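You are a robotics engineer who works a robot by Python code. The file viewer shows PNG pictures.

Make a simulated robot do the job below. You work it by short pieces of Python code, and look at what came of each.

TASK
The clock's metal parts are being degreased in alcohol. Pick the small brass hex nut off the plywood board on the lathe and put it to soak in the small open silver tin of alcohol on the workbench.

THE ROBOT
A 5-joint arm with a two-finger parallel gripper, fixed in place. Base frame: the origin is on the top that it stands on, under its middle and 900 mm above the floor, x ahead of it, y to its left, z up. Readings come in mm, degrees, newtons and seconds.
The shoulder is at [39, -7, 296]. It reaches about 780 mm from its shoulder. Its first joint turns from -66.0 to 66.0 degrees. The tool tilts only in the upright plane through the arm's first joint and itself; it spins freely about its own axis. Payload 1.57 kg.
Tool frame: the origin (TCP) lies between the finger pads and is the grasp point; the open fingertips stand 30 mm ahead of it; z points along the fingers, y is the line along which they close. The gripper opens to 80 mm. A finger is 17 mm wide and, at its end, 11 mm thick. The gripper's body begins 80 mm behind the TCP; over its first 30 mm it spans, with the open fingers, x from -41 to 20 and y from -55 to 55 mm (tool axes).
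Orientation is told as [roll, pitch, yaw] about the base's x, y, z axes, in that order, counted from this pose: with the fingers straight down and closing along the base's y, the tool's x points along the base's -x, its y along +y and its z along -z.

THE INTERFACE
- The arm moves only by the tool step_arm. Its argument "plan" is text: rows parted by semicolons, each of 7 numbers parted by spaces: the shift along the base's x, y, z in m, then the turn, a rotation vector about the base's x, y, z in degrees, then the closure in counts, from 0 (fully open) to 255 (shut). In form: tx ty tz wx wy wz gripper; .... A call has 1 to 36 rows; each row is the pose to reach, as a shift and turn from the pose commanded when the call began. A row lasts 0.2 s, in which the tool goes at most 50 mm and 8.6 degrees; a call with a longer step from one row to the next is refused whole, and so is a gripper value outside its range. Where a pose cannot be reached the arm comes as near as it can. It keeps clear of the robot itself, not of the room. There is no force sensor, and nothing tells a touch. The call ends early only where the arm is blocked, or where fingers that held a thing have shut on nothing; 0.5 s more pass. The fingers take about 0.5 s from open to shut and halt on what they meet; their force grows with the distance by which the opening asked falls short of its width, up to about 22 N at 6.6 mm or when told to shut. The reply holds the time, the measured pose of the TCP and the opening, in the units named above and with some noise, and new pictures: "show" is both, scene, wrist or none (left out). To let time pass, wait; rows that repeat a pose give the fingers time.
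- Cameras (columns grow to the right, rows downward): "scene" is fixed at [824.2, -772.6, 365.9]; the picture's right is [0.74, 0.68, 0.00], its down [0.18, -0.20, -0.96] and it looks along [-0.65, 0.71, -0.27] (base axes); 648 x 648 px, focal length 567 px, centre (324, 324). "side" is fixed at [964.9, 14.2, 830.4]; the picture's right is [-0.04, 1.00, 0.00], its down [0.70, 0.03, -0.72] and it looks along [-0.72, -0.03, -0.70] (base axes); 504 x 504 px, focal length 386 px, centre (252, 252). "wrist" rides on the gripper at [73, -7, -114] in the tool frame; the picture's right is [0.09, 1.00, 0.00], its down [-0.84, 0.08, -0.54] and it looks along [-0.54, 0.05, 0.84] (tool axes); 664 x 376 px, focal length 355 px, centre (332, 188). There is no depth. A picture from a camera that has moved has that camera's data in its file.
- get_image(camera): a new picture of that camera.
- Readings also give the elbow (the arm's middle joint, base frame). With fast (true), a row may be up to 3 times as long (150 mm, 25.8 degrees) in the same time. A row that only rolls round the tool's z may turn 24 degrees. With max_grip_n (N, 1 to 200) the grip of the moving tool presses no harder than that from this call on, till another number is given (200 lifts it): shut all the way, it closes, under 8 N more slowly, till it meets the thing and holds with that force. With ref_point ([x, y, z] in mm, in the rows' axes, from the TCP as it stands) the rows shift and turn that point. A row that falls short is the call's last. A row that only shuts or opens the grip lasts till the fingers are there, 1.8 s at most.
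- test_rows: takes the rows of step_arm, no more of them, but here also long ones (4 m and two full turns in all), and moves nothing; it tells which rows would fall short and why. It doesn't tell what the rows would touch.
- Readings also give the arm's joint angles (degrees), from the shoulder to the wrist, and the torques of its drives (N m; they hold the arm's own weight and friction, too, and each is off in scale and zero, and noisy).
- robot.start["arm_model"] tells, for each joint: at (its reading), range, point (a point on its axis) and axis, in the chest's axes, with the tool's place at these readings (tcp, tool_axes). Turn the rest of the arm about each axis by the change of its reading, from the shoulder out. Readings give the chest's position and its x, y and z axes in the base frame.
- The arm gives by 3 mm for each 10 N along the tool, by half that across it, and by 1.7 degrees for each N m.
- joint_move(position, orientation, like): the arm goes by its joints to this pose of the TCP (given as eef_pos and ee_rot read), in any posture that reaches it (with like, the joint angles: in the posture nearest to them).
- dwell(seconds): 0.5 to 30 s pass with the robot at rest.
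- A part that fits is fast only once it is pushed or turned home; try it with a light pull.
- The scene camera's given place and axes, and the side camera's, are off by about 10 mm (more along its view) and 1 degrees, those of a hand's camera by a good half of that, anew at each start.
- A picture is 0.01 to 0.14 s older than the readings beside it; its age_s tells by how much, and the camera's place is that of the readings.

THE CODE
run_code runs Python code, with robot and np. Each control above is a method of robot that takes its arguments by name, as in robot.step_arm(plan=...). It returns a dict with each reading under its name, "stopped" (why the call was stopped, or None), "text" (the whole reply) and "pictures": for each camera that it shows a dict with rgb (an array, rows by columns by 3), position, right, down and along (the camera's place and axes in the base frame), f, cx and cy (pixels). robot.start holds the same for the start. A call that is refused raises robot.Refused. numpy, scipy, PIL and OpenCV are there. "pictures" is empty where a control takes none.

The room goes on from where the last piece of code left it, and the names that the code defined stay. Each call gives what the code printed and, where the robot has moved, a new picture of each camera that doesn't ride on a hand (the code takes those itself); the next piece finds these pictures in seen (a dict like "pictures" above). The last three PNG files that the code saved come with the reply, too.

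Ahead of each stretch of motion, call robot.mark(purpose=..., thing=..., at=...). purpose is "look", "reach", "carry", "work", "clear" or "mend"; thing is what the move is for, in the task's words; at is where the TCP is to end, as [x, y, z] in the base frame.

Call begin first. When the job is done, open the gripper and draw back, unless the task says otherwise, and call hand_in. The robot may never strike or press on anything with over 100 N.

Request:
begin()

```text
The code runs in /workdir/runs/start0.
t: 0.0
eef_pos: [313.1, -56.9, 281.1]
ee_rot: [0.1, 0.0, 0.0]
finger_gap: 80.2
joint angles: [10.2, -9.5, 0.0, 115.2, 0.0, 74.3, -10.2]
joint torques: [-0.17, -3.1, 0.13, -3.4, -0.06, 0.0, -0.03]
elbow: [20.0, -6.6, 552.6]
chest position: [-0.4, -0.3, 295.9]
chest axes: [[1.0, 0.0, 0.0], [0.0, 1.0, 0.0], [0.0, 0.0, 1.0]]
at 0 s; pictures: scene, side
```

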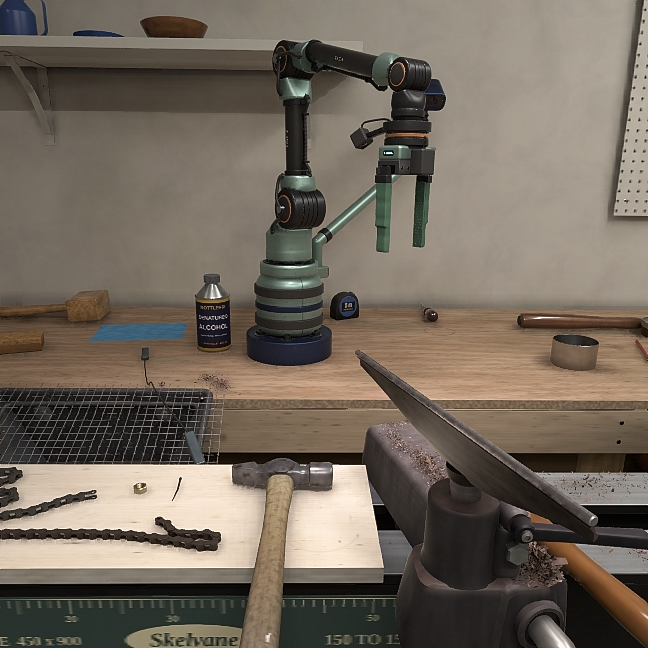

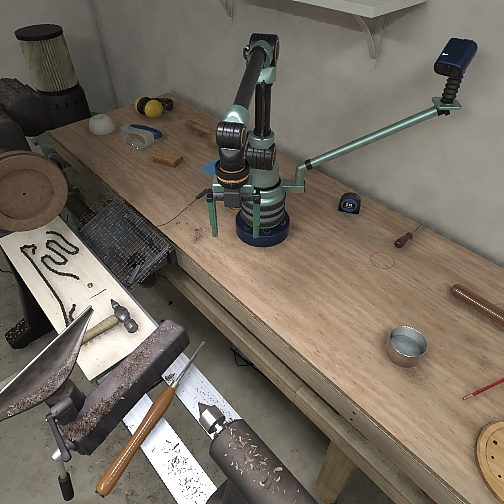

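```python
from PIL import Image
import json
s=robot.start
print(s.keys())
print(s['arm_model'])
print(s['text'])
for k,p in s['pictures'].items():
    print(k,{a:b for a,b in p.items() if a!='rgb'})
def crop(p,box,scale,name):
    im=Image.fromarray(np.array(p['rgb']).astype(np.uint8)).crop(box)
    im=im.resize((im.width*scale,im.height*scale),Image.BICUBIC); im.save(name)
sc=s['pictures']['scene']; sd=s['pictures']['side']
crop(sc,(100,450,220,530),8,'a.png')
crop(sd,(60,255,140,335),10,'b.png')
w=robot.get_image(camera='wrist')
wp=w['pictures']['wrist']
print({a:b for a,b in wp.items() if a!='rgb'})
Image.fromarray(wp['rgb']).save('c.png')
```

```text
dict_keys(['stopped', 'text', 't', 'eef_pos', 'ee_rot', 'finger_gap', 'joint angles', 'joint torques', 'elbow', 'chest position', 'chest axes', 'pictures', 'arm_model'])
{'at': [10.23, -9.49, 0.0, 115.17, -0.01, 74.33, -10.23], 'range': [[-64.0, 64.0], [-84.0, 118.0], [0.0, 0.0], [2.0, 147.0], [0.0, 0.0], [-107.0, 124.0], [-172.0, 172.0]], 'point': [[0.0, 0.0, -106.0], [39.4, -7.1, 0.0], [26.8, -4.8, 76.2], [20.7, -3.7, 258.0], [118.7, -21.4, 254.8], [313.6, -56.6, 199.3], [313.6, -56.6, 139.3]], 'axis': [[0.0, 0.0, -1.0], [0.1777, 0.9841, 0.0], [0.0, 0.0, 0.0], [0.1777, 0.9841, 0.0], [0.0, 0.0, 0.0], [0.1777, 0.9841, 0.0], [0.0, 0.0, -1.0]], 'slides': [False, False, False, False, False, False, False], 'tcp': [313.6, -56.6, -15.7], 'tool_axes': [[-1.0, 0.0, 0.0], [0.0, 1.0, 0.0], [0.0, 0.0, -1.0]]}
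t: 0.0
eef_pos: [313.1, -56.9, 281.1]
ee_rot: [0.1, 0.0, 0.0]
finger_gap: 80.2
joint angles: [10.2, -9.5, 0.0, 115.2, 0.0, 74.3, -10.2]
joint torques: [-0.17, -3.1, 0.13, -3.4, -0.06, 0.0, -0.03]
elbow: [20.0, -6.6, 552.6]
chest position: [-0.4, -0.3, 295.9]
chest axes: [[1.0, 0.0, 0.0], [0.0, 1.0, 0.0], [0.0, 0.0, 1.0]]
scene {'position': array([ 824.2, -772.6,  365.9]), 'right': array([0.7361, 0.6769, 0.    ]), 'down': array([ 0.1808, -0.1966, -0.9637]), 'along': array([-0.6523,  0.7093, -0.267 ]), 'f': 566.6, 'cx': 324.0, 'cy': 324.0, 'age_s': 0.041}
wrist {'position': array([241.8, -62.9, 395.3]), 'right': array([-0.0915,  0.9959,  0.002 ]), 'down': array([0.8371, 0.0758, 0.5418]), 'along': array([ 0.5394,  0.0512, -0.8405]), 'f': 354.7, 'cx': 332.0, 'cy': 188.0, 'age_s': 0.041}
side {'position': array([964.9,  14.2, 830.4]), 'right': array([-0.0398,  0.9992,  0.    ]), 'down': array([ 0.6956,  0.0277, -0.7179]), 'along': array([-0.7174, -0.0286, -0.6961]), 'f': 385.8, 'cx': 252.0, 'cy': 252.0, 'age_s': 0.026}
{'position': array([241.8, -62.9, 395.3]), 'right': array([-0.0915,  0.9959,  0.002 ]), 'down': array([0.8371, 0.0758, 0.5418]), 'along': array([ 0.5394,  0.0512, -0.8405]), 'f': 354.7, 'cx': 332.0, 'cy': 188.0, 'age_s': 0.041}
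at 0 s; pictures: a.png, b.png, c.png
```

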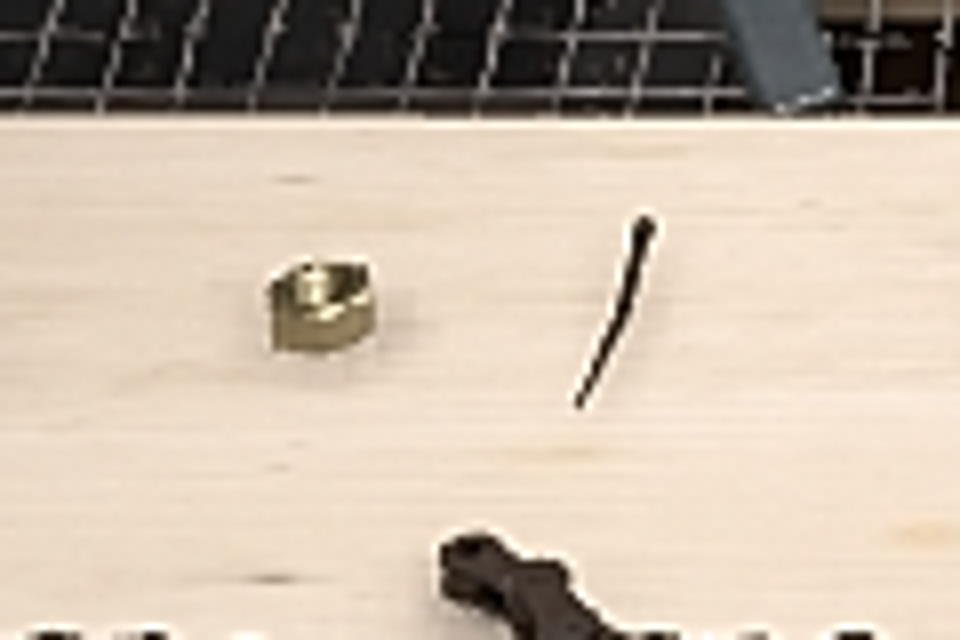

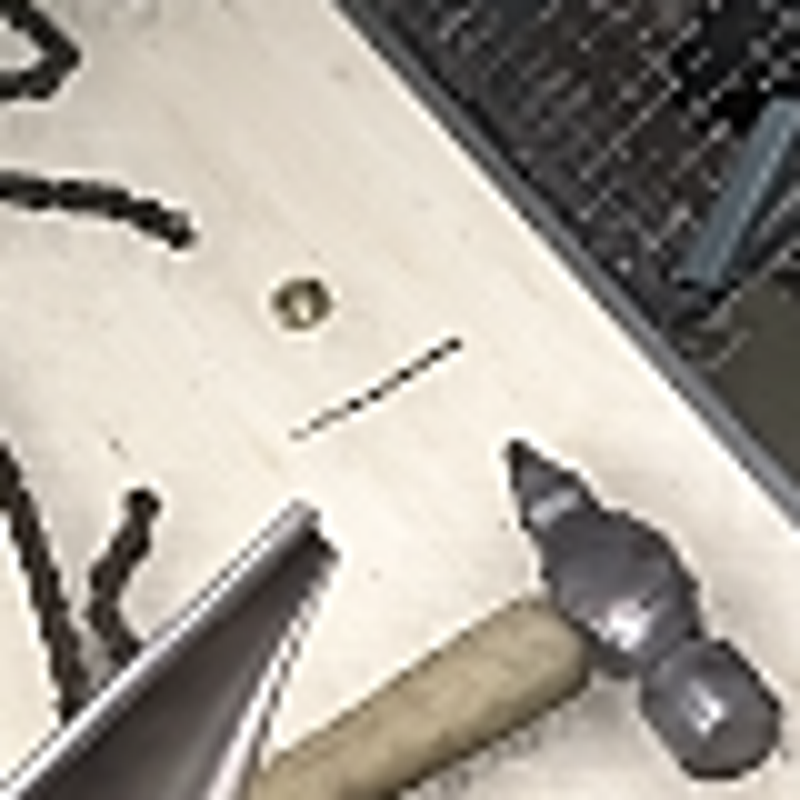

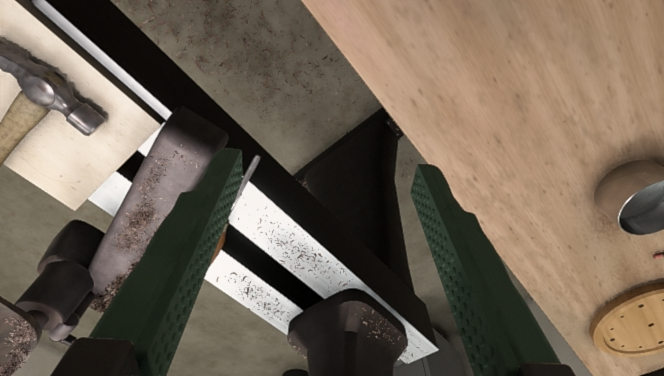

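```python
def ray(p,u,v):
    d=np.array(p['along'])+(u-p['cx'])/p['f']*np.array(p['right'])+(v-p['cy'])/p['f']*np.array(p['down'])
    return np.array(p['position'],float),d/np.linalg.norm(d)
def tri(*obs):
    A=np.zeros((3,3));b=np.zeros(3);R=[]
    for p,u,v in obs:
        o,d=ray(p,u,v);M=np.eye(3)-np.outer(d,d);A+=M;b+=M@o;R.append((o,M))
    x=np.linalg.solve(A,b)
    return x.round(1),[round(float(np.linalg.norm(M@(x-o))),1) for o,M in R]
def onz(p,u,v,z):
    o,d=ray(p,u,v);return (o+d*(z-o[2])/d[2]).round(1)
def proj(p,x):
    r=np.array(x)-p['position'];z=r@p['along']
    return np.array([p['cx']+p['f']*(r@p['right'])/z,p['cy']+p['f']*(r@p['down'])/z])
print('nut',tri((sc,140.1,488.3),(sd,90.1,285.3)))
print('pin a',tri((sc,180.5,478.3),(sd,106,289.3)),'pin b',tri((sc,172.4,500.6),(sd,89.3,298.7)))
print('rest tip',tri((sc,358,353),(sd,91,307)))
print('tin',tri((sc,575.5,340),(sd,407,340)))
print('chain end',tri((sc,95,494),(sd,78.5,278.6)), tri((sc,159,520),(sd,74,305)))
crop(sc,(535,320,615,380),10,'a.png')
crop(sd,(372,312,442,382),12,'b.png')
crop(wp,(564,140,664,260),8,'c.png')
```

```text
nut (array([ 256. , -478.6,   -6. ]), [1.6, 1.6])
pin a (array([ 266.8, -429.8,   -9.3]), [1.2, 1.2]) pin b (array([ 303.2, -465. ,   -8.3]), [1.2, 1.2])
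rest tip (array([ 477.1, -343.9,  182.7]), [0.2, 0.2])
tin (array([451.2, 361.6,  39.6]), [12.5, 12.5])
chain end (array([ 231.2, -521.6,   -5.3]), [2.7, 2.7]) (array([ 328.4, -497.9,   -5.8]), [1.3, 1.3])
at 0 s; pictures: a.png, b.png, c.png
```

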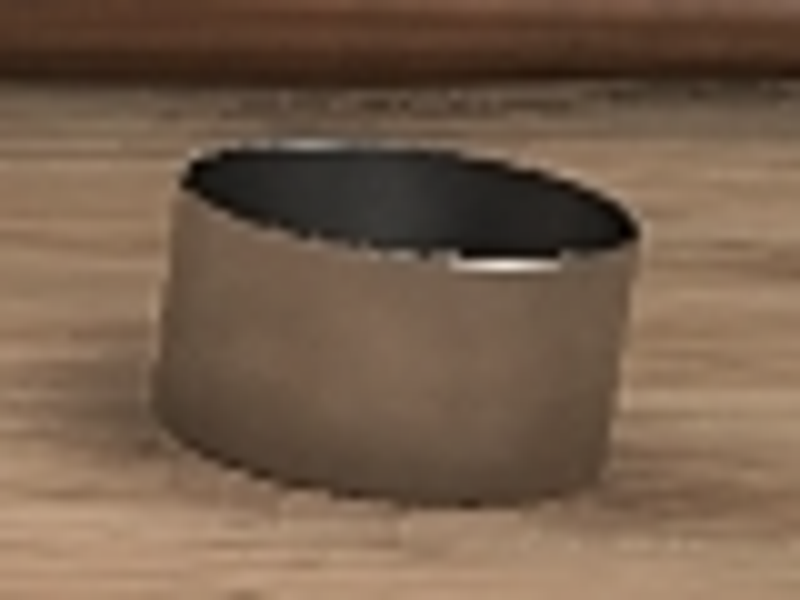

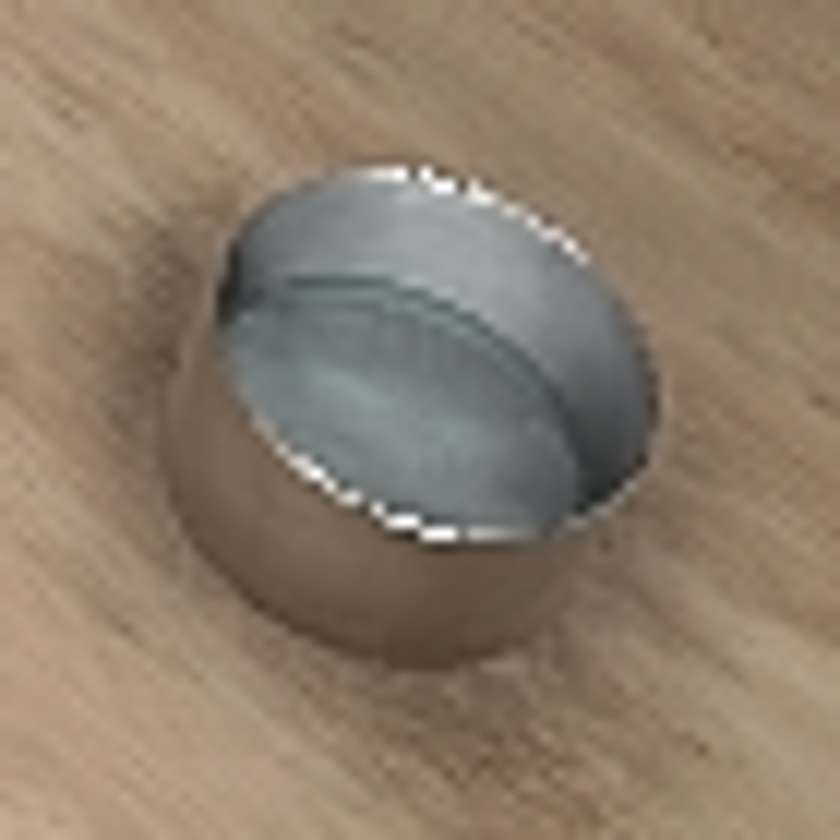

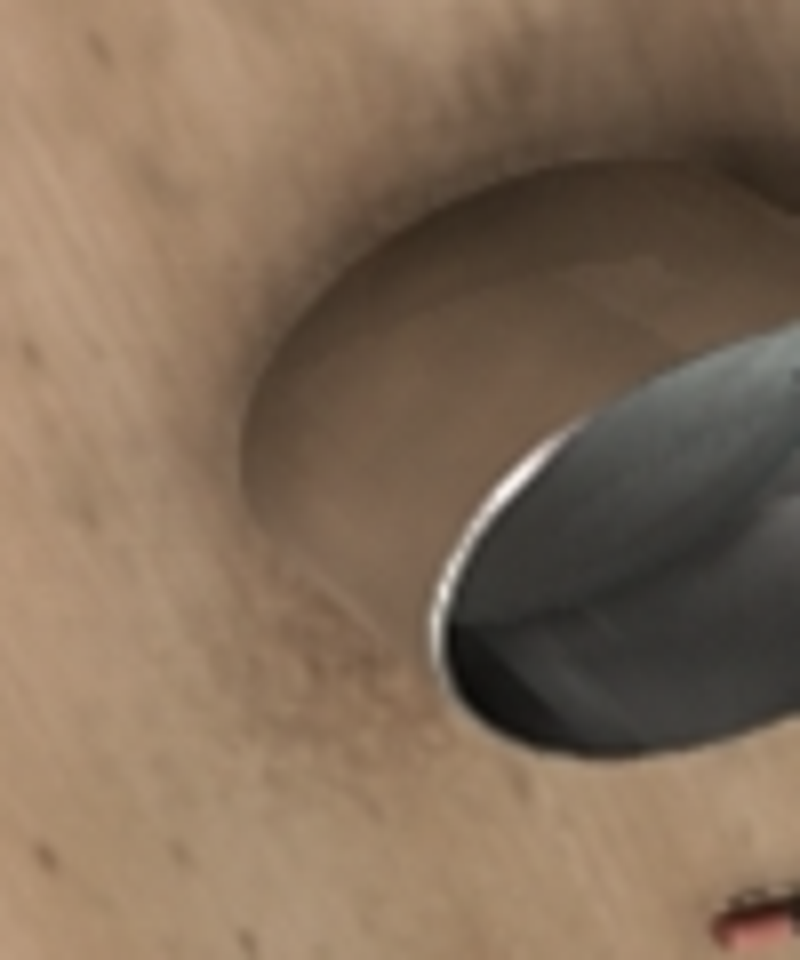

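```python
cmd=dict(p=np.array([313.4,-56.7,280.7]),yaw=0.0,g=0)
def cnt(gap): return int(round(255*(1-gap/80)))
def mk(pts):
    return '; '.join('%.5f %.5f %.5f 0 0 %.3f %d'%(*((np.array(p)-cmd['p'])/1000),y-cmd['yaw'],g) for p,y,g in pts)
def run(pts,show='wrist',**k):
    r=robot.step_arm(plan=mk(pts),show=show,**k)
    cmd.update(p=np.array(pts[-1][0],float),yaw=pts[-1][1],g=pts[-1][2])
    print(r['text']);return r
def ease(t): return t*t*(3-2*t)
def line(p,yaw,g,n):
    return [(cmd['p']+(np.array(p)-cmd['p'])*ease(i/n),cmd['yaw']+(yaw-cmd['yaw'])*ease(i/n),int(round(cmd['g']+(g-cmd['g'])*ease(i/n)))) for i in range(1,n+1)]
def bez(ctrl,yaw,g,n):
    from math import comb
    C=np.array([cmd['p']]+list(ctrl),float);m=len(C)-1
    t=np.linspace(0,1,500);P=sum(comb(m,i)*np.outer(t**i*(1-t)**(m-i),C[i]) for i in range(m+1))
    L=np.r_[0,np.cumsum(np.linalg.norm(np.diff(P,axis=0),axis=1))]
    out=[]
    for i in range(1,n+1):
        e=ease(i/n);out.append((np.array([np.interp(e*L[-1],L,P[:,k]) for k in range(3)]),cmd['yaw']+(yaw-cmd['yaw'])*e,int(round(cmd['g']+(g-cmd['g'])*e))))
    return out
H=[256,-476,105]
pts=bez([[290,-400,260],H],-70,cnt(36),17)
print(robot.test_rows(plan=mk(pts+[([256,-479,15],-70,140)]))['text'])
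```

```text
every row is in reach
at 0 s; pictures: scene, side
```

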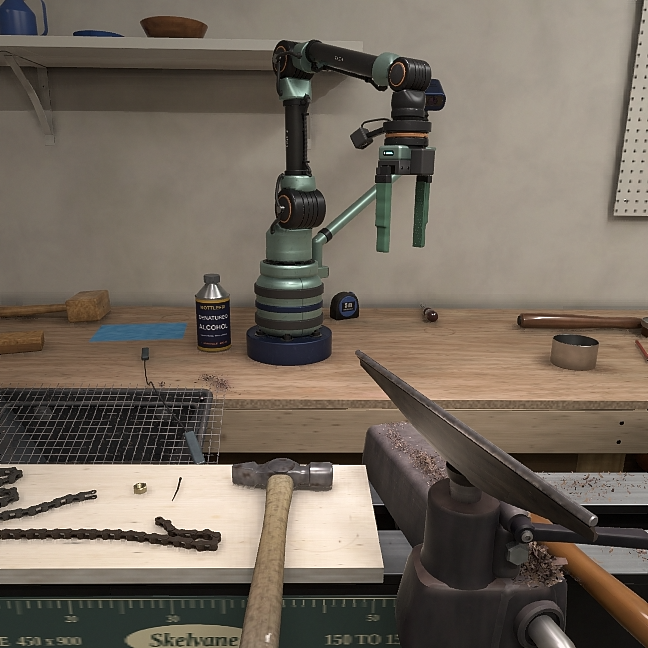

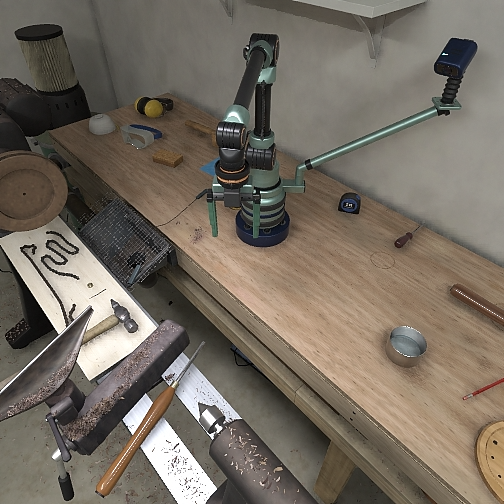

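```python
robot.mark(purpose='reach',thing='small brass hex nut',at=H)
r1=run(pts)
w1=robot.get_image(camera='wrist')['pictures']['wrist']
crop(w1,(0,0,664,376),2,'a.png')
print(proj(w1,[256,-479,-6]))
```

```text
t: 3.8
eef_pos: [254.0, -475.2, 106.3]
ee_rot: [0.0, -0.1, -69.9]
finger_gap: 38.2
joint angles: [61.7, 52.2, 0.0, 64.6, 0.0, 63.0, 8.2]
joint torques: [-0.22, -8.84, 0.14, -2.99, -0.07, -0.05, 0.0]
elbow: [121.1, -225.8, 434.6]
joints allow a turn about the tool's z of: [160.0, -180.0]
chest position: [-0.4, -0.3, 295.9]
chest axes: [[1.0, 0.0, 0.0], [0.0, 1.0, 0.0], [0.0, 0.0, 1.0]]
[329.72236197  99.29261205]
at 4 s; pictures: scene, side, a.png
```

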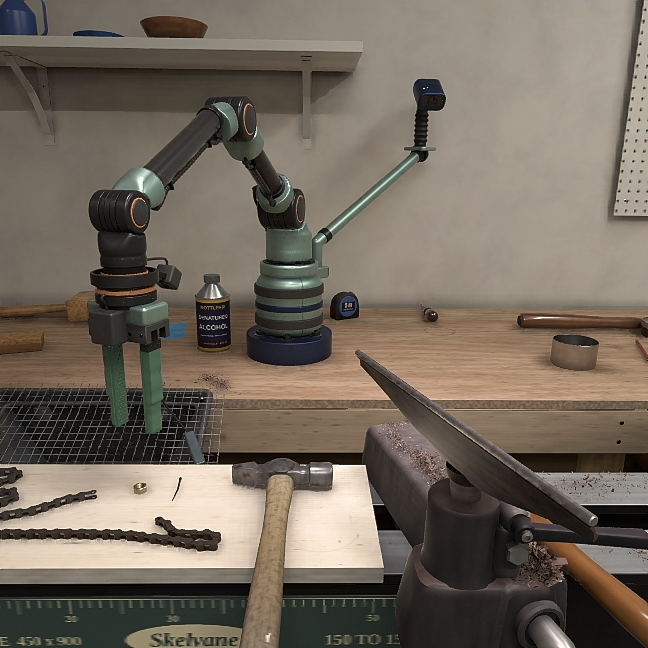

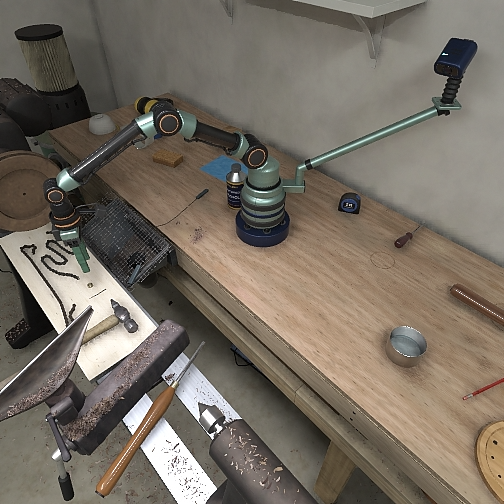

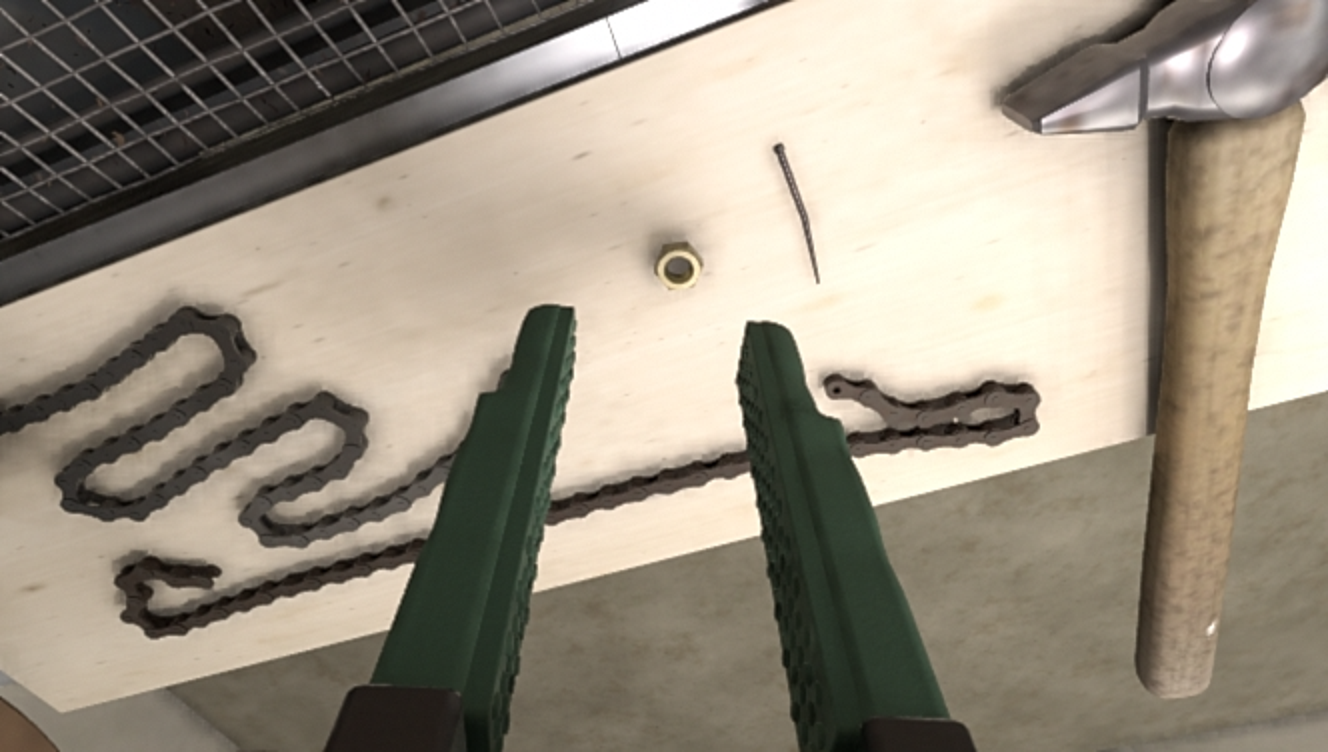

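```python
sc1=seen['scene'];sd1=seen['side']
print({a:b for a,b in w1.items() if a!='rgb'})
crop(w1,(250,100,410,210),8,'a.png')
crop(sc1,(80,390,200,510),8,'b.png')
crop(sd1,(55,235,125,305),12,'c.png')
print(tri((sc,140.1,488.3),(sd,90.1,285.3),(w1,339.5,133)))
def Rtool(yaw):
    c,s_=np.cos(np.radians(yaw)),np.sin(np.radians(yaw))
    return np.array([[c,-s_,0],[s_,c,0],[0,0,1]])@np.diag([-1,1,-1])
for sy in(-1,1):
  for sx in (-1,1):
    X=np.array(r1['eef_pos'])+Rtool(-69.9)@[8.5*sx,19.1*sy,30]
    print(sx,sy,proj(w1,X).round(1),proj(sc1,X).round(1),proj(sd1,X).round(1))
```

```text
{'position': array([ 223.9, -408.2,  219.6]), 'right': array([9.035e-01, 4.284e-01, 7.000e-04]), 'down': array([ 0.3588, -0.7576,  0.5454]), 'along': array([ 0.2342, -0.4925, -0.8381]), 'f': 354.7, 'cx': 332.0, 'cy': 188.0, 'age_s': 0.026}
(array([ 266.3, -483.7,    3.3]), [1.5, 10.8, 10.1])
-1 -1 [285.6 164.3] [118.5 425.1] [ 79.3 260.2]
1 -1 [286.5 130.3] [128.5 419.3] [ 85.7 258.8]
-1 1 [367.6 170.8] [144.9 430.7] [ 79.3 269.8]
1 1 [373.2 137.6] [154.6 424.7] [ 85.9 268.4]
at 4 s; pictures: a.png, b.png, c.png
```

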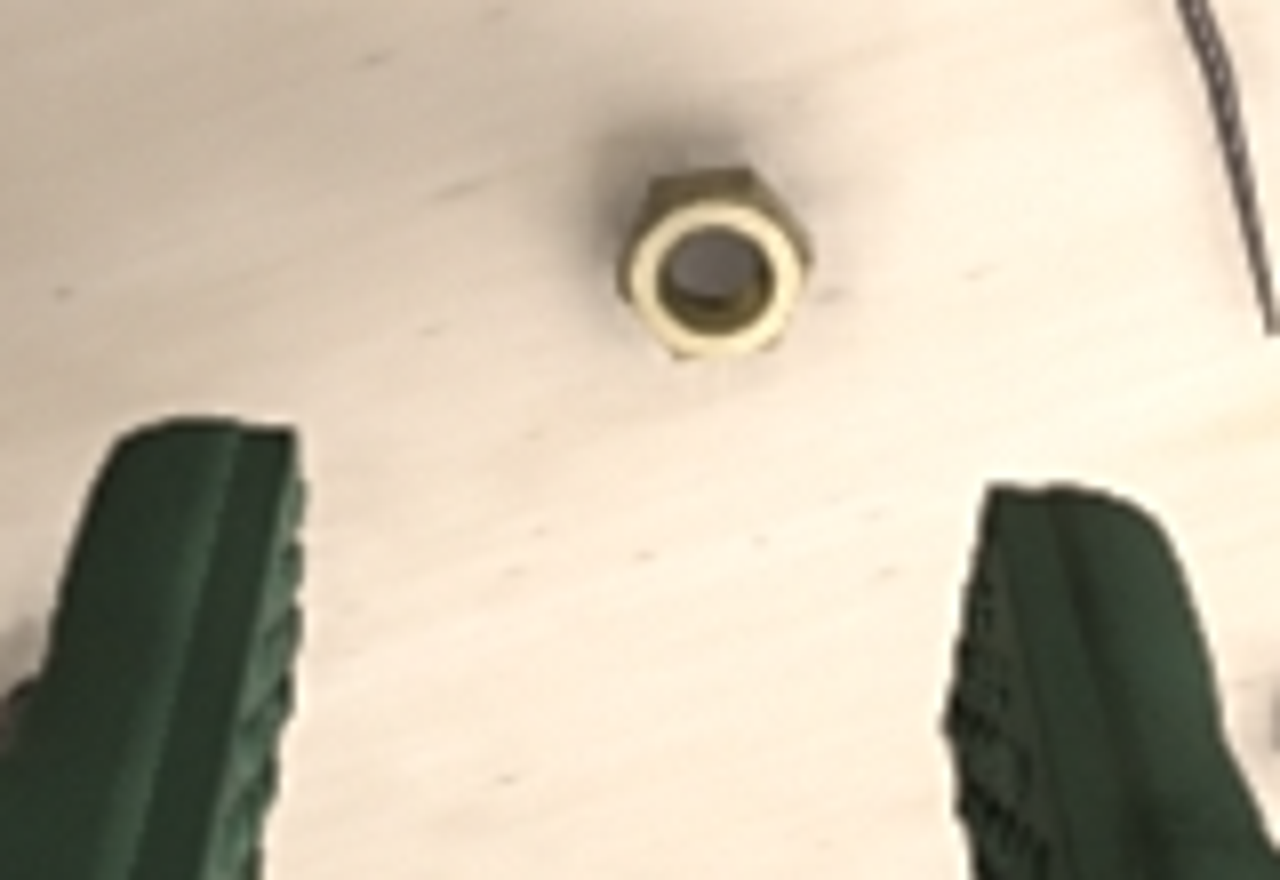

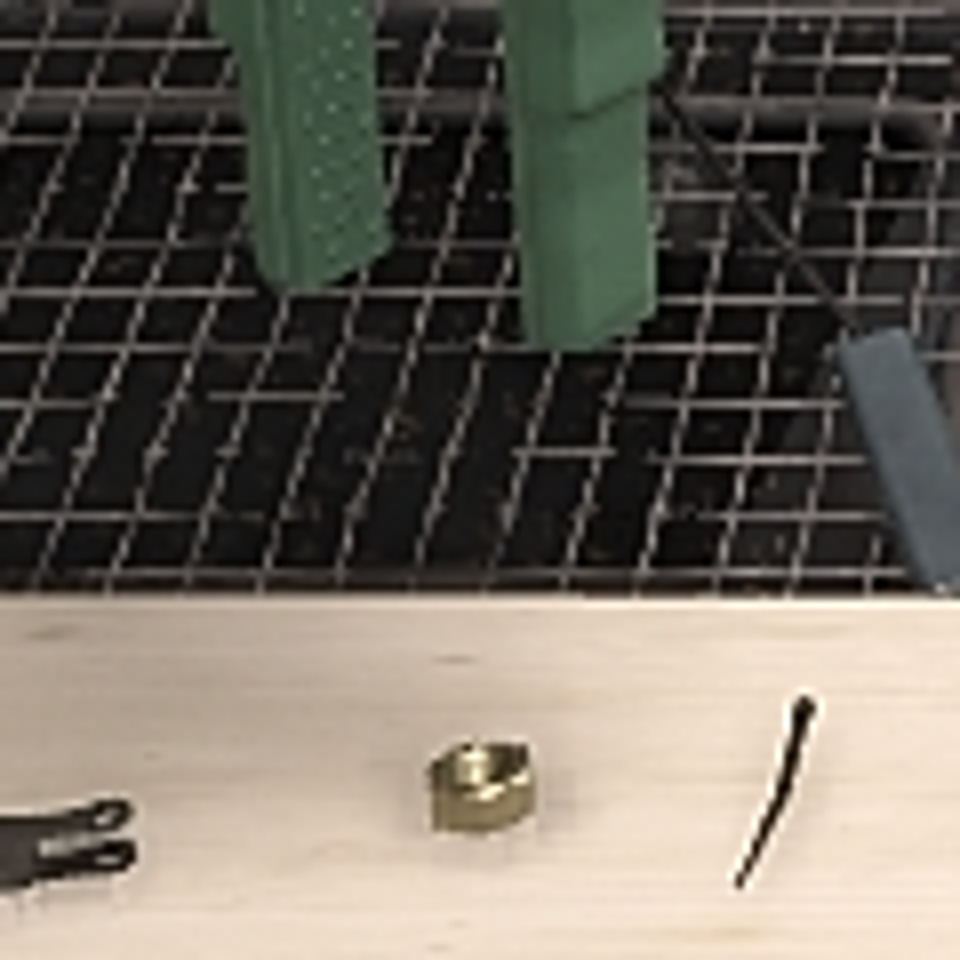

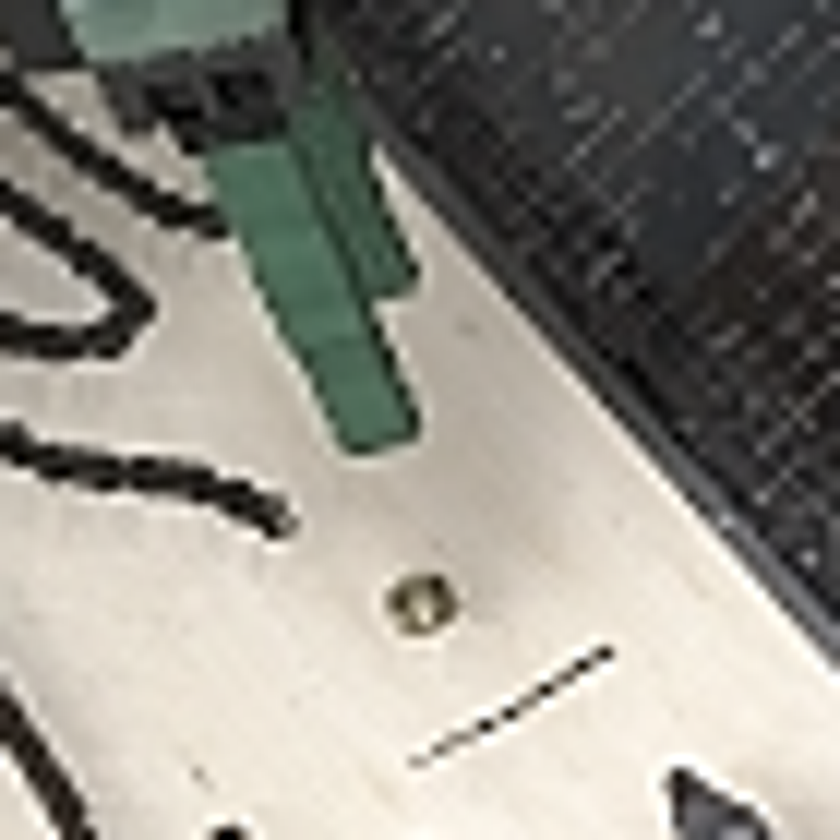

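```python
crop(sc,(360,200,440,265),12,'a.png')
crop(sd,(200,195,275,250),12,'b.png')
crop(wp,(200,130,460,230),5,'c.png')
for sy in(-1,1):
  for sx in (-1,1):
    X=np.array(s['eef_pos'])+Rtool(0)@[8.5*sx,40.1*sy,30]
    print(sx,sy,proj(wp,X).round(1),proj(sc1,X).round(1),proj(sd1,X).round(1))
```

```text
-1 -1 [241.3 157.6] [383.1 247.5] [214.  236.6]
1 -1 [239.5 122.9] [374.  246.5] [214.8 231.6]
-1 1 [413.6 171.3] [413.7 242.4] [249.6 237.5]
1 1 [421.8 138.3] [404.8 241.5] [249.9 232.5]
at 4 s; pictures: a.png, b.png, c.png
```

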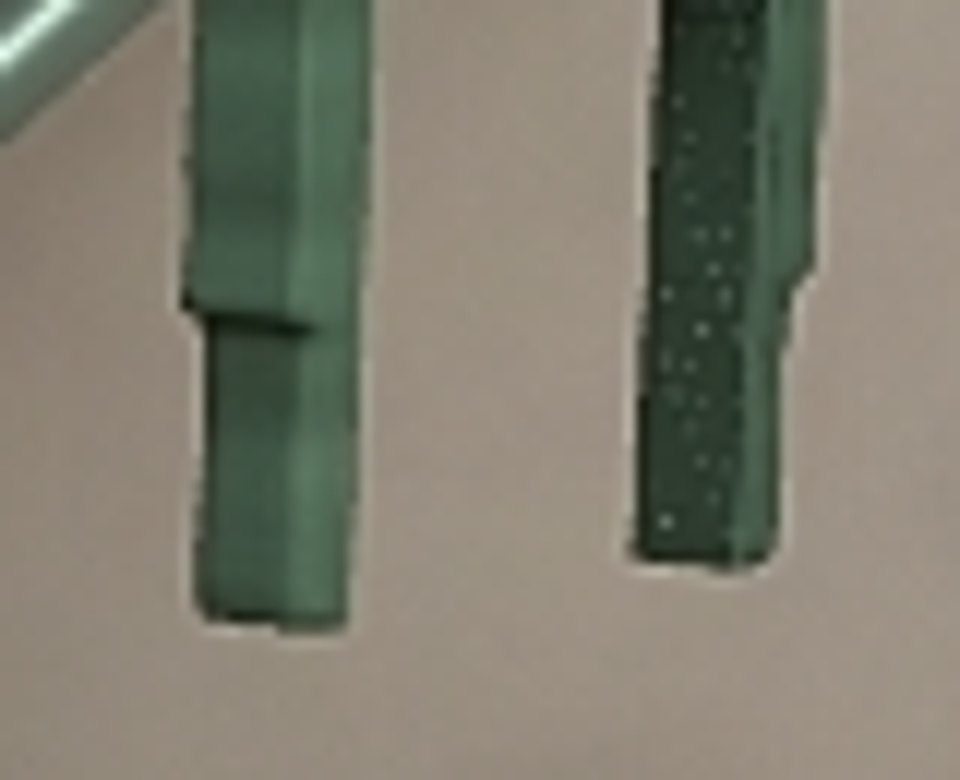

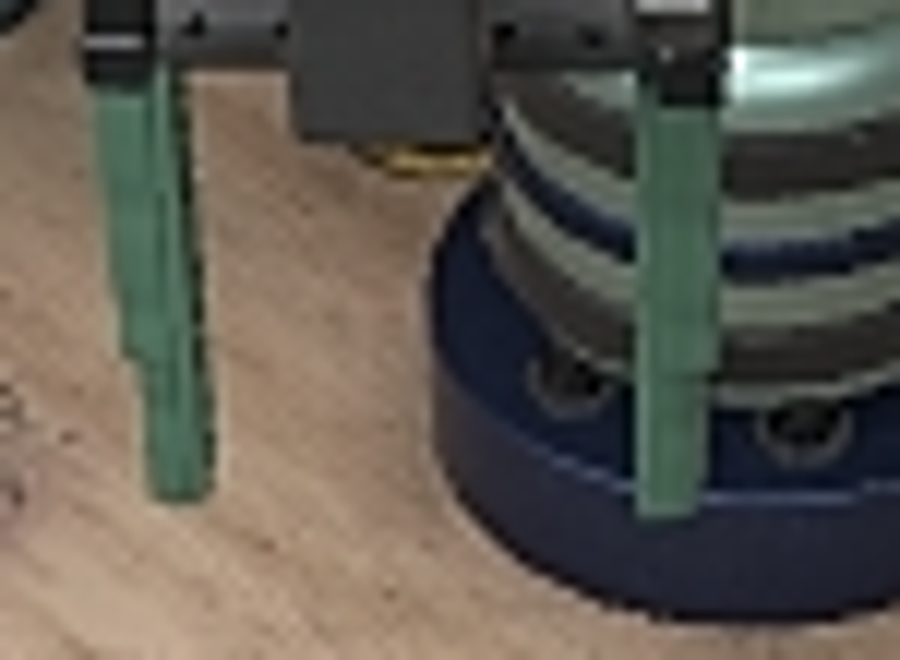

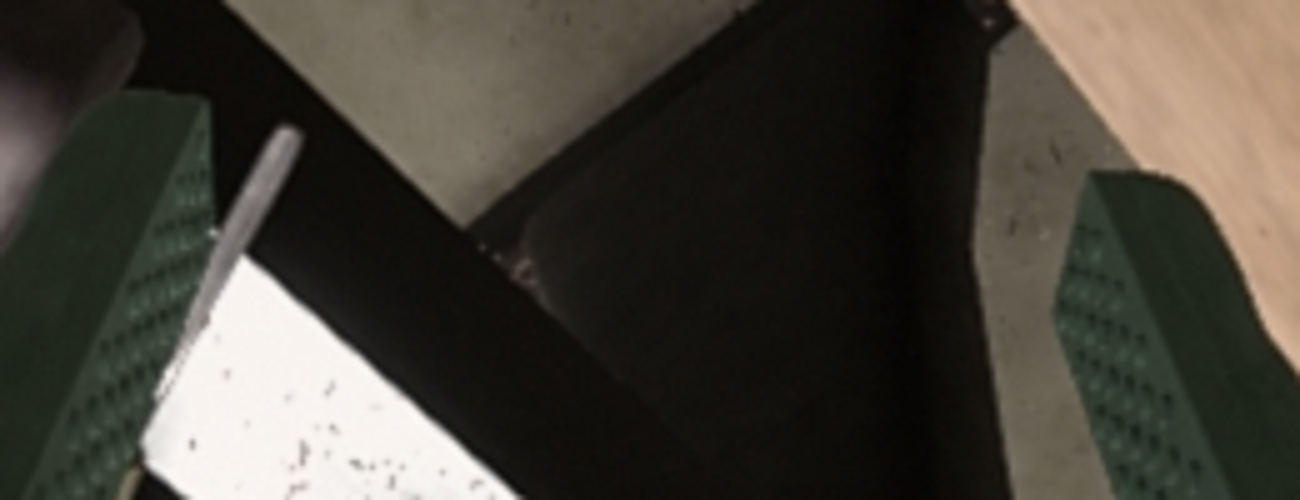

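```python
crop(sc,(140,440,400,600),5,'a.png')
crop(sd,(60,275,180,395),8,'b.png')
crop(wp,(0,0,280,240),4,'c.png')
```

```text
at 4 s; pictures: a.png, b.png, c.png
```

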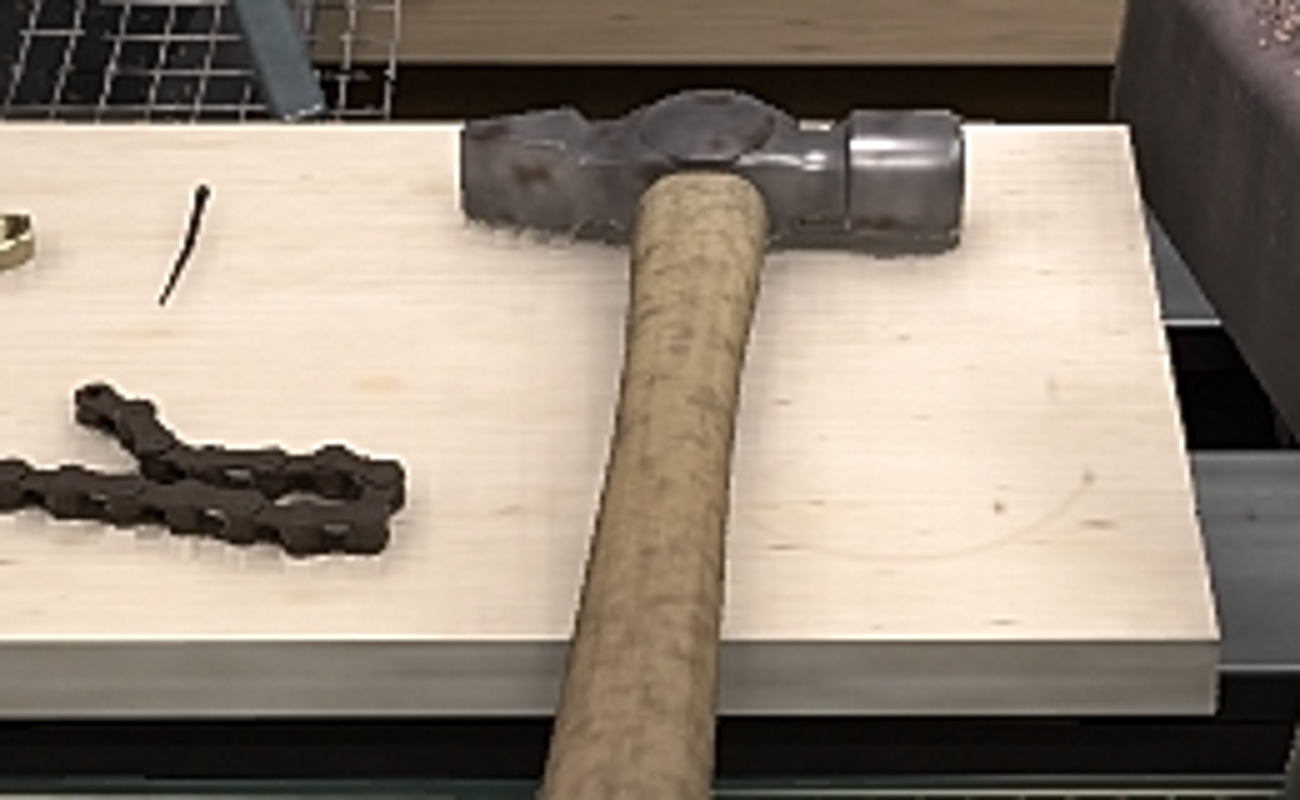

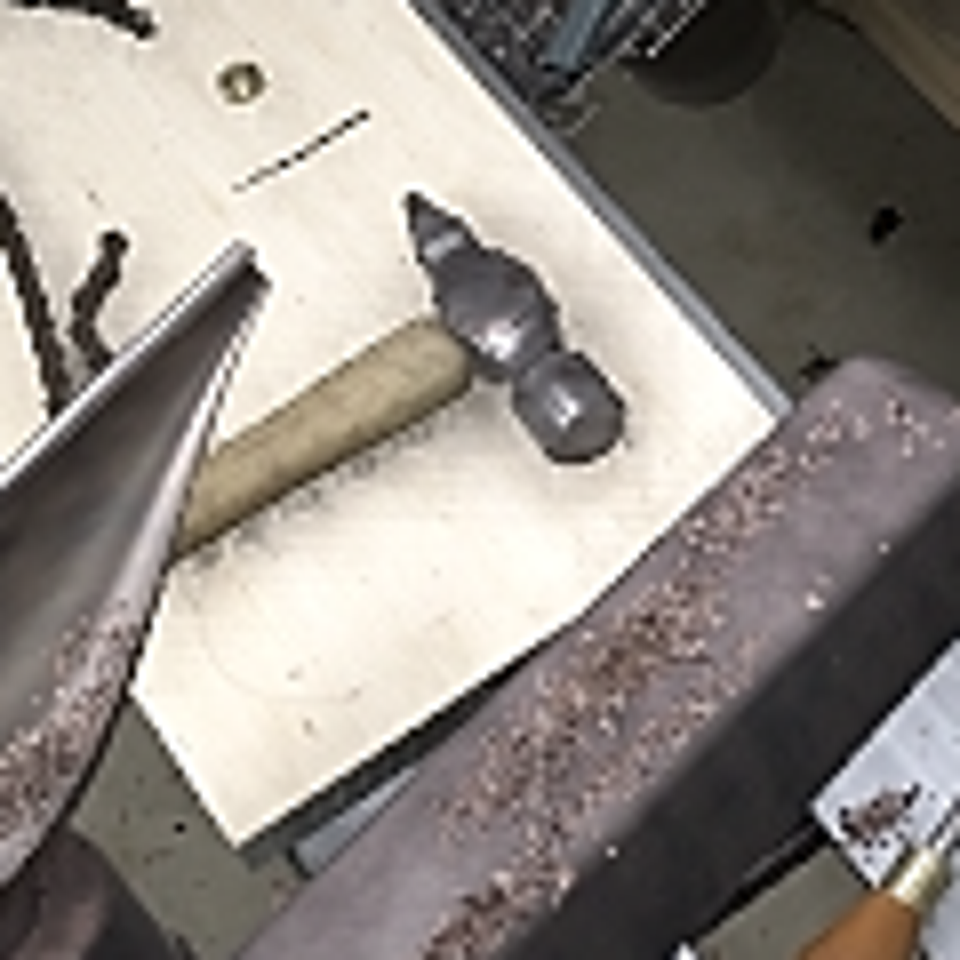

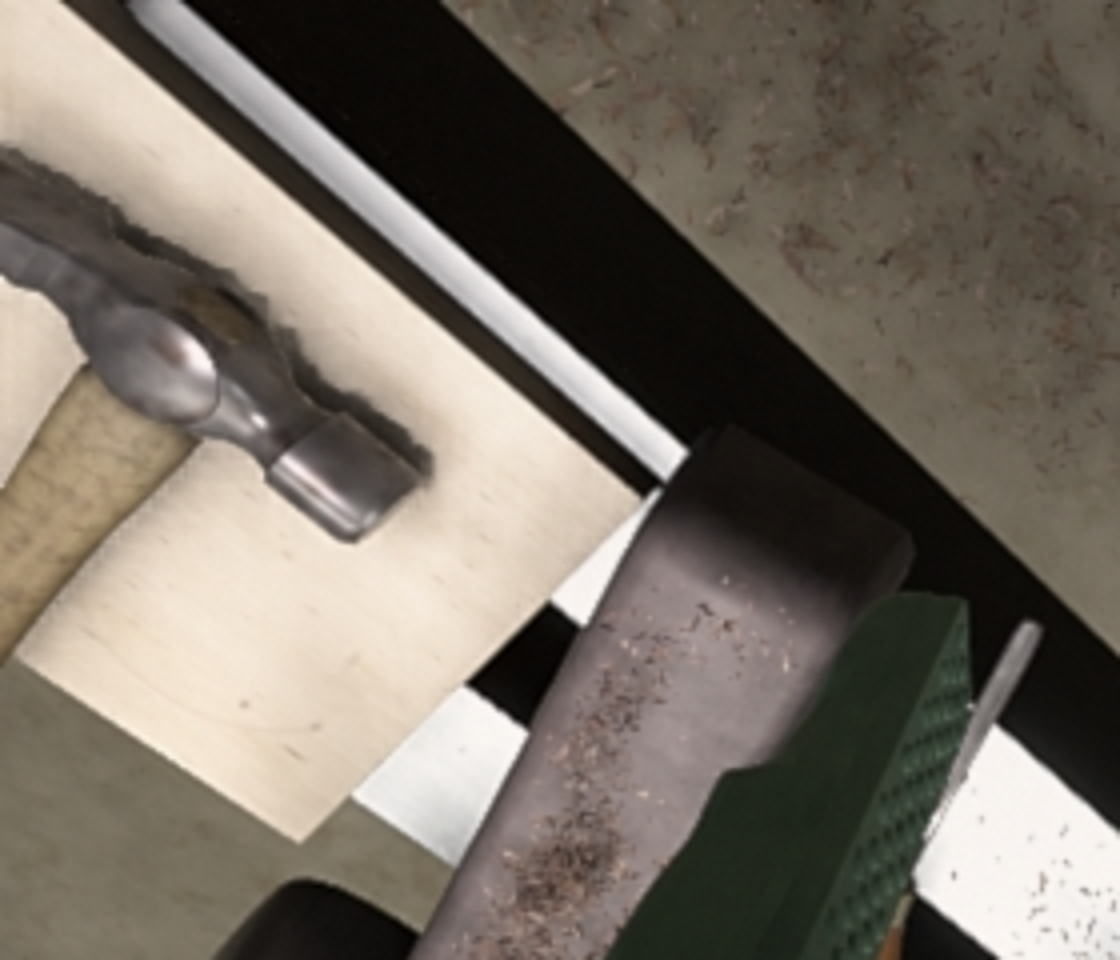

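```python
from scipy.optimize import least_squares
from scipy.spatial.transform import Rotation as Ro
def Rm(r): return Ro.from_euler('xyz',r['ee_rot'],degrees=True).as_matrix()@np.diag([-1,1,-1])
views={'sc':(sc,0),'sd':(sd,1),'w0':(wp,2),'w1':(w1,2)}
def camc(p,c):
    B=np.array([p['right'],p['down'],p['along']]).T
    return np.array(p['position'])+B@c[:3],B@Ro.from_rotvec(np.radians(c[3:6])).as_matrix()
def pj(p,c,X):
    o,B=camc(p,c);q=B.T@(np.array(X)-o);n=q[:2]/q[2];n=n*(1+c[6]*(n@n))
    return np.array([p['cx'],p['cy']])+p['f']*(1+c[7])*n
def bk(p,c,u,v,z):
    o,B=camc(p,c);m=(np.array([u,v])-[p['cx'],p['cy']])/(p['f']*(1+c[7]));n=m.copy()
    for _ in range(30): n=m/(1+c[6]*(n@n))
    d=B@np.r_[n,1];return o+d*(z-o[2])/d[2]
fing=[(s,'sc',-1,-1,389,252.5),(s,'sc',-1,1,420.8,247.5),(s,'sc',1,1,412.8,246.5),(s,'sd',-1,-1,217.3,236.8),(s,'sd',-1,1,253.1,238.2),
(s,'w0',1,-1,241.6,149.4),(s,'w0',1,1,418,164.4),(s,'w0',-1,1,410.8,193),
(r1,'w1',1,-1,287,153.5),(r1,'w1',1,1,373.6,160.7),(r1,'w1',-1,1,368.1,190),
(r1,'sc',-1,-1,118.1,426.5),(r1,'sc',1,-1,129,420.9),(r1,'sc',-1,1,145.4,432.7),(r1,'sd',1,-1,89.8,258.6)]
P={'A':dict(sc=(383.8,567.6),sd=(89.6,380.8),w0=(75,210.8)),'B':dict(sc=(365.6,465.2),w0=(160.8,124.3)),
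's1':dict(sc=(339.6,541.6),w0=(61.3,176.3),sd=(97.1,359.6)),'s2':dict(sc=(357.8,535.6),w0=(78.8,181.8)),
'ph':dict(sc=(180.5,478.4),sd=(105.7,289.4),w1=(389.5,74.3)),'pt':dict(sc=(172.4,500.8),sd=(89.2,298.7),w1=(409,141.7)),
'nut':dict(sc=(140,486),w1=(339.5,135),sd=(90,284.7)),'ce':dict(sc=(159.2,518.6),w1=(417.7,195),sd=(74,305)),
'chisel':dict(w0=(258,155.5),sd=(204.5,342)),'tin':dict(sc=(576,340.3),sd=(408.7,341.6))}
onboard={'A':0,'B':0,'s1':0,'s2':0,'ph':1.5,'pt':0.7}
def fit(kp=0.05,fp=0.01,verbose=True):
    names=list(P)
    x0=np.r_[np.zeros(24),0,8.5,np.concatenate([tri(*[(views[v][0],*uv) for v,uv in P[n].items()])[0] for n in names])]
    sig=np.array([[7,7,12,.8,.8,.8,kp,fp]]*2+[[4,4,7,.5,.5,.5,kp,fp]])
    def res(x):
        C=x[:24].reshape(3,8);zb=x[24];hw=x[25];X=x[26:].reshape(-1,3);r=[(C/sig).ravel(),[(hw-8.3)/.5]]
        for rr,v,sx,sy,u,vv in fing:
            Q=np.array(rr['eef_pos'])+Rm(rr)@[hw*sx,rr['finger_gap']/2*sy,30]
            r.append((pj(views[v][0],C[views[v][1]],Q)-[u,vv])/1.0)
        for n,Q in zip(names,X):
            for v,uv in P[n].items(): r.append((pj(views[v][0],C[views[v][1]],Q)-uv)/.8)
            if n in onboard: r.append([(Q[2]-zb-onboard[n])/.5])
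        return np.concatenate(r)
    o=least_squares(res,x0);cov=np.linalg.inv(o.jac.T@o.jac);sd_=np.sqrt(np.diag(cov))
    np.set_printoptions(suppress=True,precision=3,linewidth=150)
    print('cost',o.cost,'n',len(o.fun)-len(o.x));print(o.x[:24].reshape(3,8));print('board',o.x[24],sd_[24],'hw',o.x[25])
    if verbose:
      for i,n in enumerate(names): print(n,o.x[26+3*i:29+3*i].round(1),sd_[26+3*i:29+3*i].round(1))
    return o.x[:24].reshape(3,8),o.x[24],dict(zip(names,o.x[26:].reshape(-1,3)))
fit(1e-4,1e-4)
C,zb,X=fit()
for uv in [(617,290),(677,360),(773,350),(812,268)]:
    q=bk(w1,C[2],250+uv[0]/8,100+uv[1]/8,X['nut'][2]-.7)-bk(w1,C[2],339.5,135,X['nut'][2]);print(q,np.hypot(*q[:2]),np.degrees(np.arctan2(q[1],q[0])))
a=bk(w1,C[2],250+652/8,100+177/8,zb);b=bk(w1,C[2],250+750/8,100+167/8,zb);print(a,b,np.degrees(np.arctan2(*(b-a)[1::-1])))
```

```text
cost 20.57216506908639 n 57
[[ 5.296 -1.879  6.972  0.308 -0.846 -1.086 -0.     0.   ]
 [-2.452 -1.132 -0.155 -0.018 -0.367  0.157  0.     0.   ]
 [-0.164 -8.815 -4.622  0.413  0.085  0.014 -0.    -0.   ]]
board 0.4369118671712075 0.8253103162904688 hw 8.066149730363525
A [ 549.3 -386.6    0.3] [1.4 1.6 0.9]
B [ 411.2 -248.7    0.3] [1.2 1.3 0.9]
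s1 [ 493.7 -387.7    0.5] [1.3 1.5 0.9]
s2 [ 500.4 -367.4    0.5] [1.4 1.6 0.9]
ph [ 275.9 -436.2    2. ] [0.6 0.6 0.9]
pt [ 310.6 -469.2    1.3] [0.7 0.7 0.8]
nut [ 265.  -482.8    7. ] [0.6 0.6 1.1]
ce [ 336.7 -500.8    6.4] [0.9 0.7 1. ]
chisel [ 438.6 -134.5    5.5] [1.6 1.3 2.5]
tin [448.1 351.4  50.6] [3.3 4.8 3.2]
cost 19.65469390240023 n 57
[[ 4.337 -1.484  5.125  0.343 -0.764 -1.113 -0.007  0.004]
 [-2.596 -1.6   -0.8   -0.037 -0.345  0.147 -0.005  0.001]
 [-0.974 -8.92  -3.975  0.379  0.362  0.014 -0.019 -0.001]]
board 0.615843461154214 0.8464343794421375 hw 8.038373300395348
A [ 549.6 -387.     0.5] [1.5 1.8 1. ]
B [ 411.  -248.     0.4] [1.2 1.4 0.9]
s1 [ 493.8 -388.2    0.7] [1.4 1.6 0.9]
s2 [ 500.5 -367.7    0.7] [1.4 1.7 0.9]
ph [ 276.1 -436.     2.1] [0.6 0.6 0.9]
pt [ 310.8 -469.1    1.5] [0.8 0.7 0.9]
nut [ 265.2 -482.7    7.1] [0.6 0.7 1.1]
ce [ 337.1 -500.8    6.5] [0.9 0.8 1. ]
chisel [ 438.7 -133.4    5.6] [1.7 1.6 3. ]
tin [448.3 351.9  51.1] [3.9 4.9 3.3]
[-6.713 -4.509 -0.7  ] 8.08713567235986 -146.11125740618704
[ 0.409 -8.063 -0.7  ] 8.073120268340759 -87.09937620820398
[ 7.141 -3.864 -0.7  ] 8.119249022502071 -28.42107253025307
[ 6.697  3.998 -0.7  ] 7.799397302727325 30.837972393565778
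[ 257.96  -479.271    0.616] [ 264.785 -475.071    0.616] 31.608159084426003
at 4 s; pictures: none, as the robot has not moved
```

```python
def avg(n=6):
    rs=[robot.get_image(camera='wrist') for _ in range(n)]
    p=dict(rs[-1]['pictures']['wrist'])
    for k in('position','right','down','along'): p[k]=np.mean([r['pictures']['wrist'][k] for r in rs],0)
    p['rgb']=np.mean([r['pictures']['wrist']['rgb'] for r in rs],0).astype(np.uint8)
    o={k:np.mean([r[k] for r in rs],0) for k in('eef_pos','ee_rot','finger_gap') if k in rs[0]}
    print(o);return o,p
o1,w1b=avg()
G=[265.8,-483,34]
robot.mark(purpose='reach',thing='small brass hex nut',at=G)
r2=run(bez([[265.8,-483,80],G],-88.3,cmd['g'],7))
o2,w2=avg()
sc2=robot.get_image(camera='scene')['pictures']['scene']
crop(w2,(250,110,410,220),8,'a.png');crop(sc2,(90,440,200,520),10,'b.png')
```

```text
{}
t: 5.7
eef_pos: [267.3, -482.0, 32.9]
ee_rot: [-0.1, 0.2, -88.1]
finger_gap: 38.2
joint angles: [61.1, 64.1, 0.0, 57.6, 0.0, 58.5, 27.0]
joint torques: [-0.24, -9.3, 0.13, -2.83, -0.06, -0.05, -0.07]
elbow: [136.1, -245.8, 388.5]
joints allow a turn about the tool's z of: [140.0, -200.0]
chest position: [-0.4, -0.3, 295.9]
chest axes: [[1.0, 0.0, 0.0], [0.0, 1.0, 0.0], [0.0, 0.0, 1.0]]
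{}
at 6 s; pictures: scene, side, a.png, b.png
```

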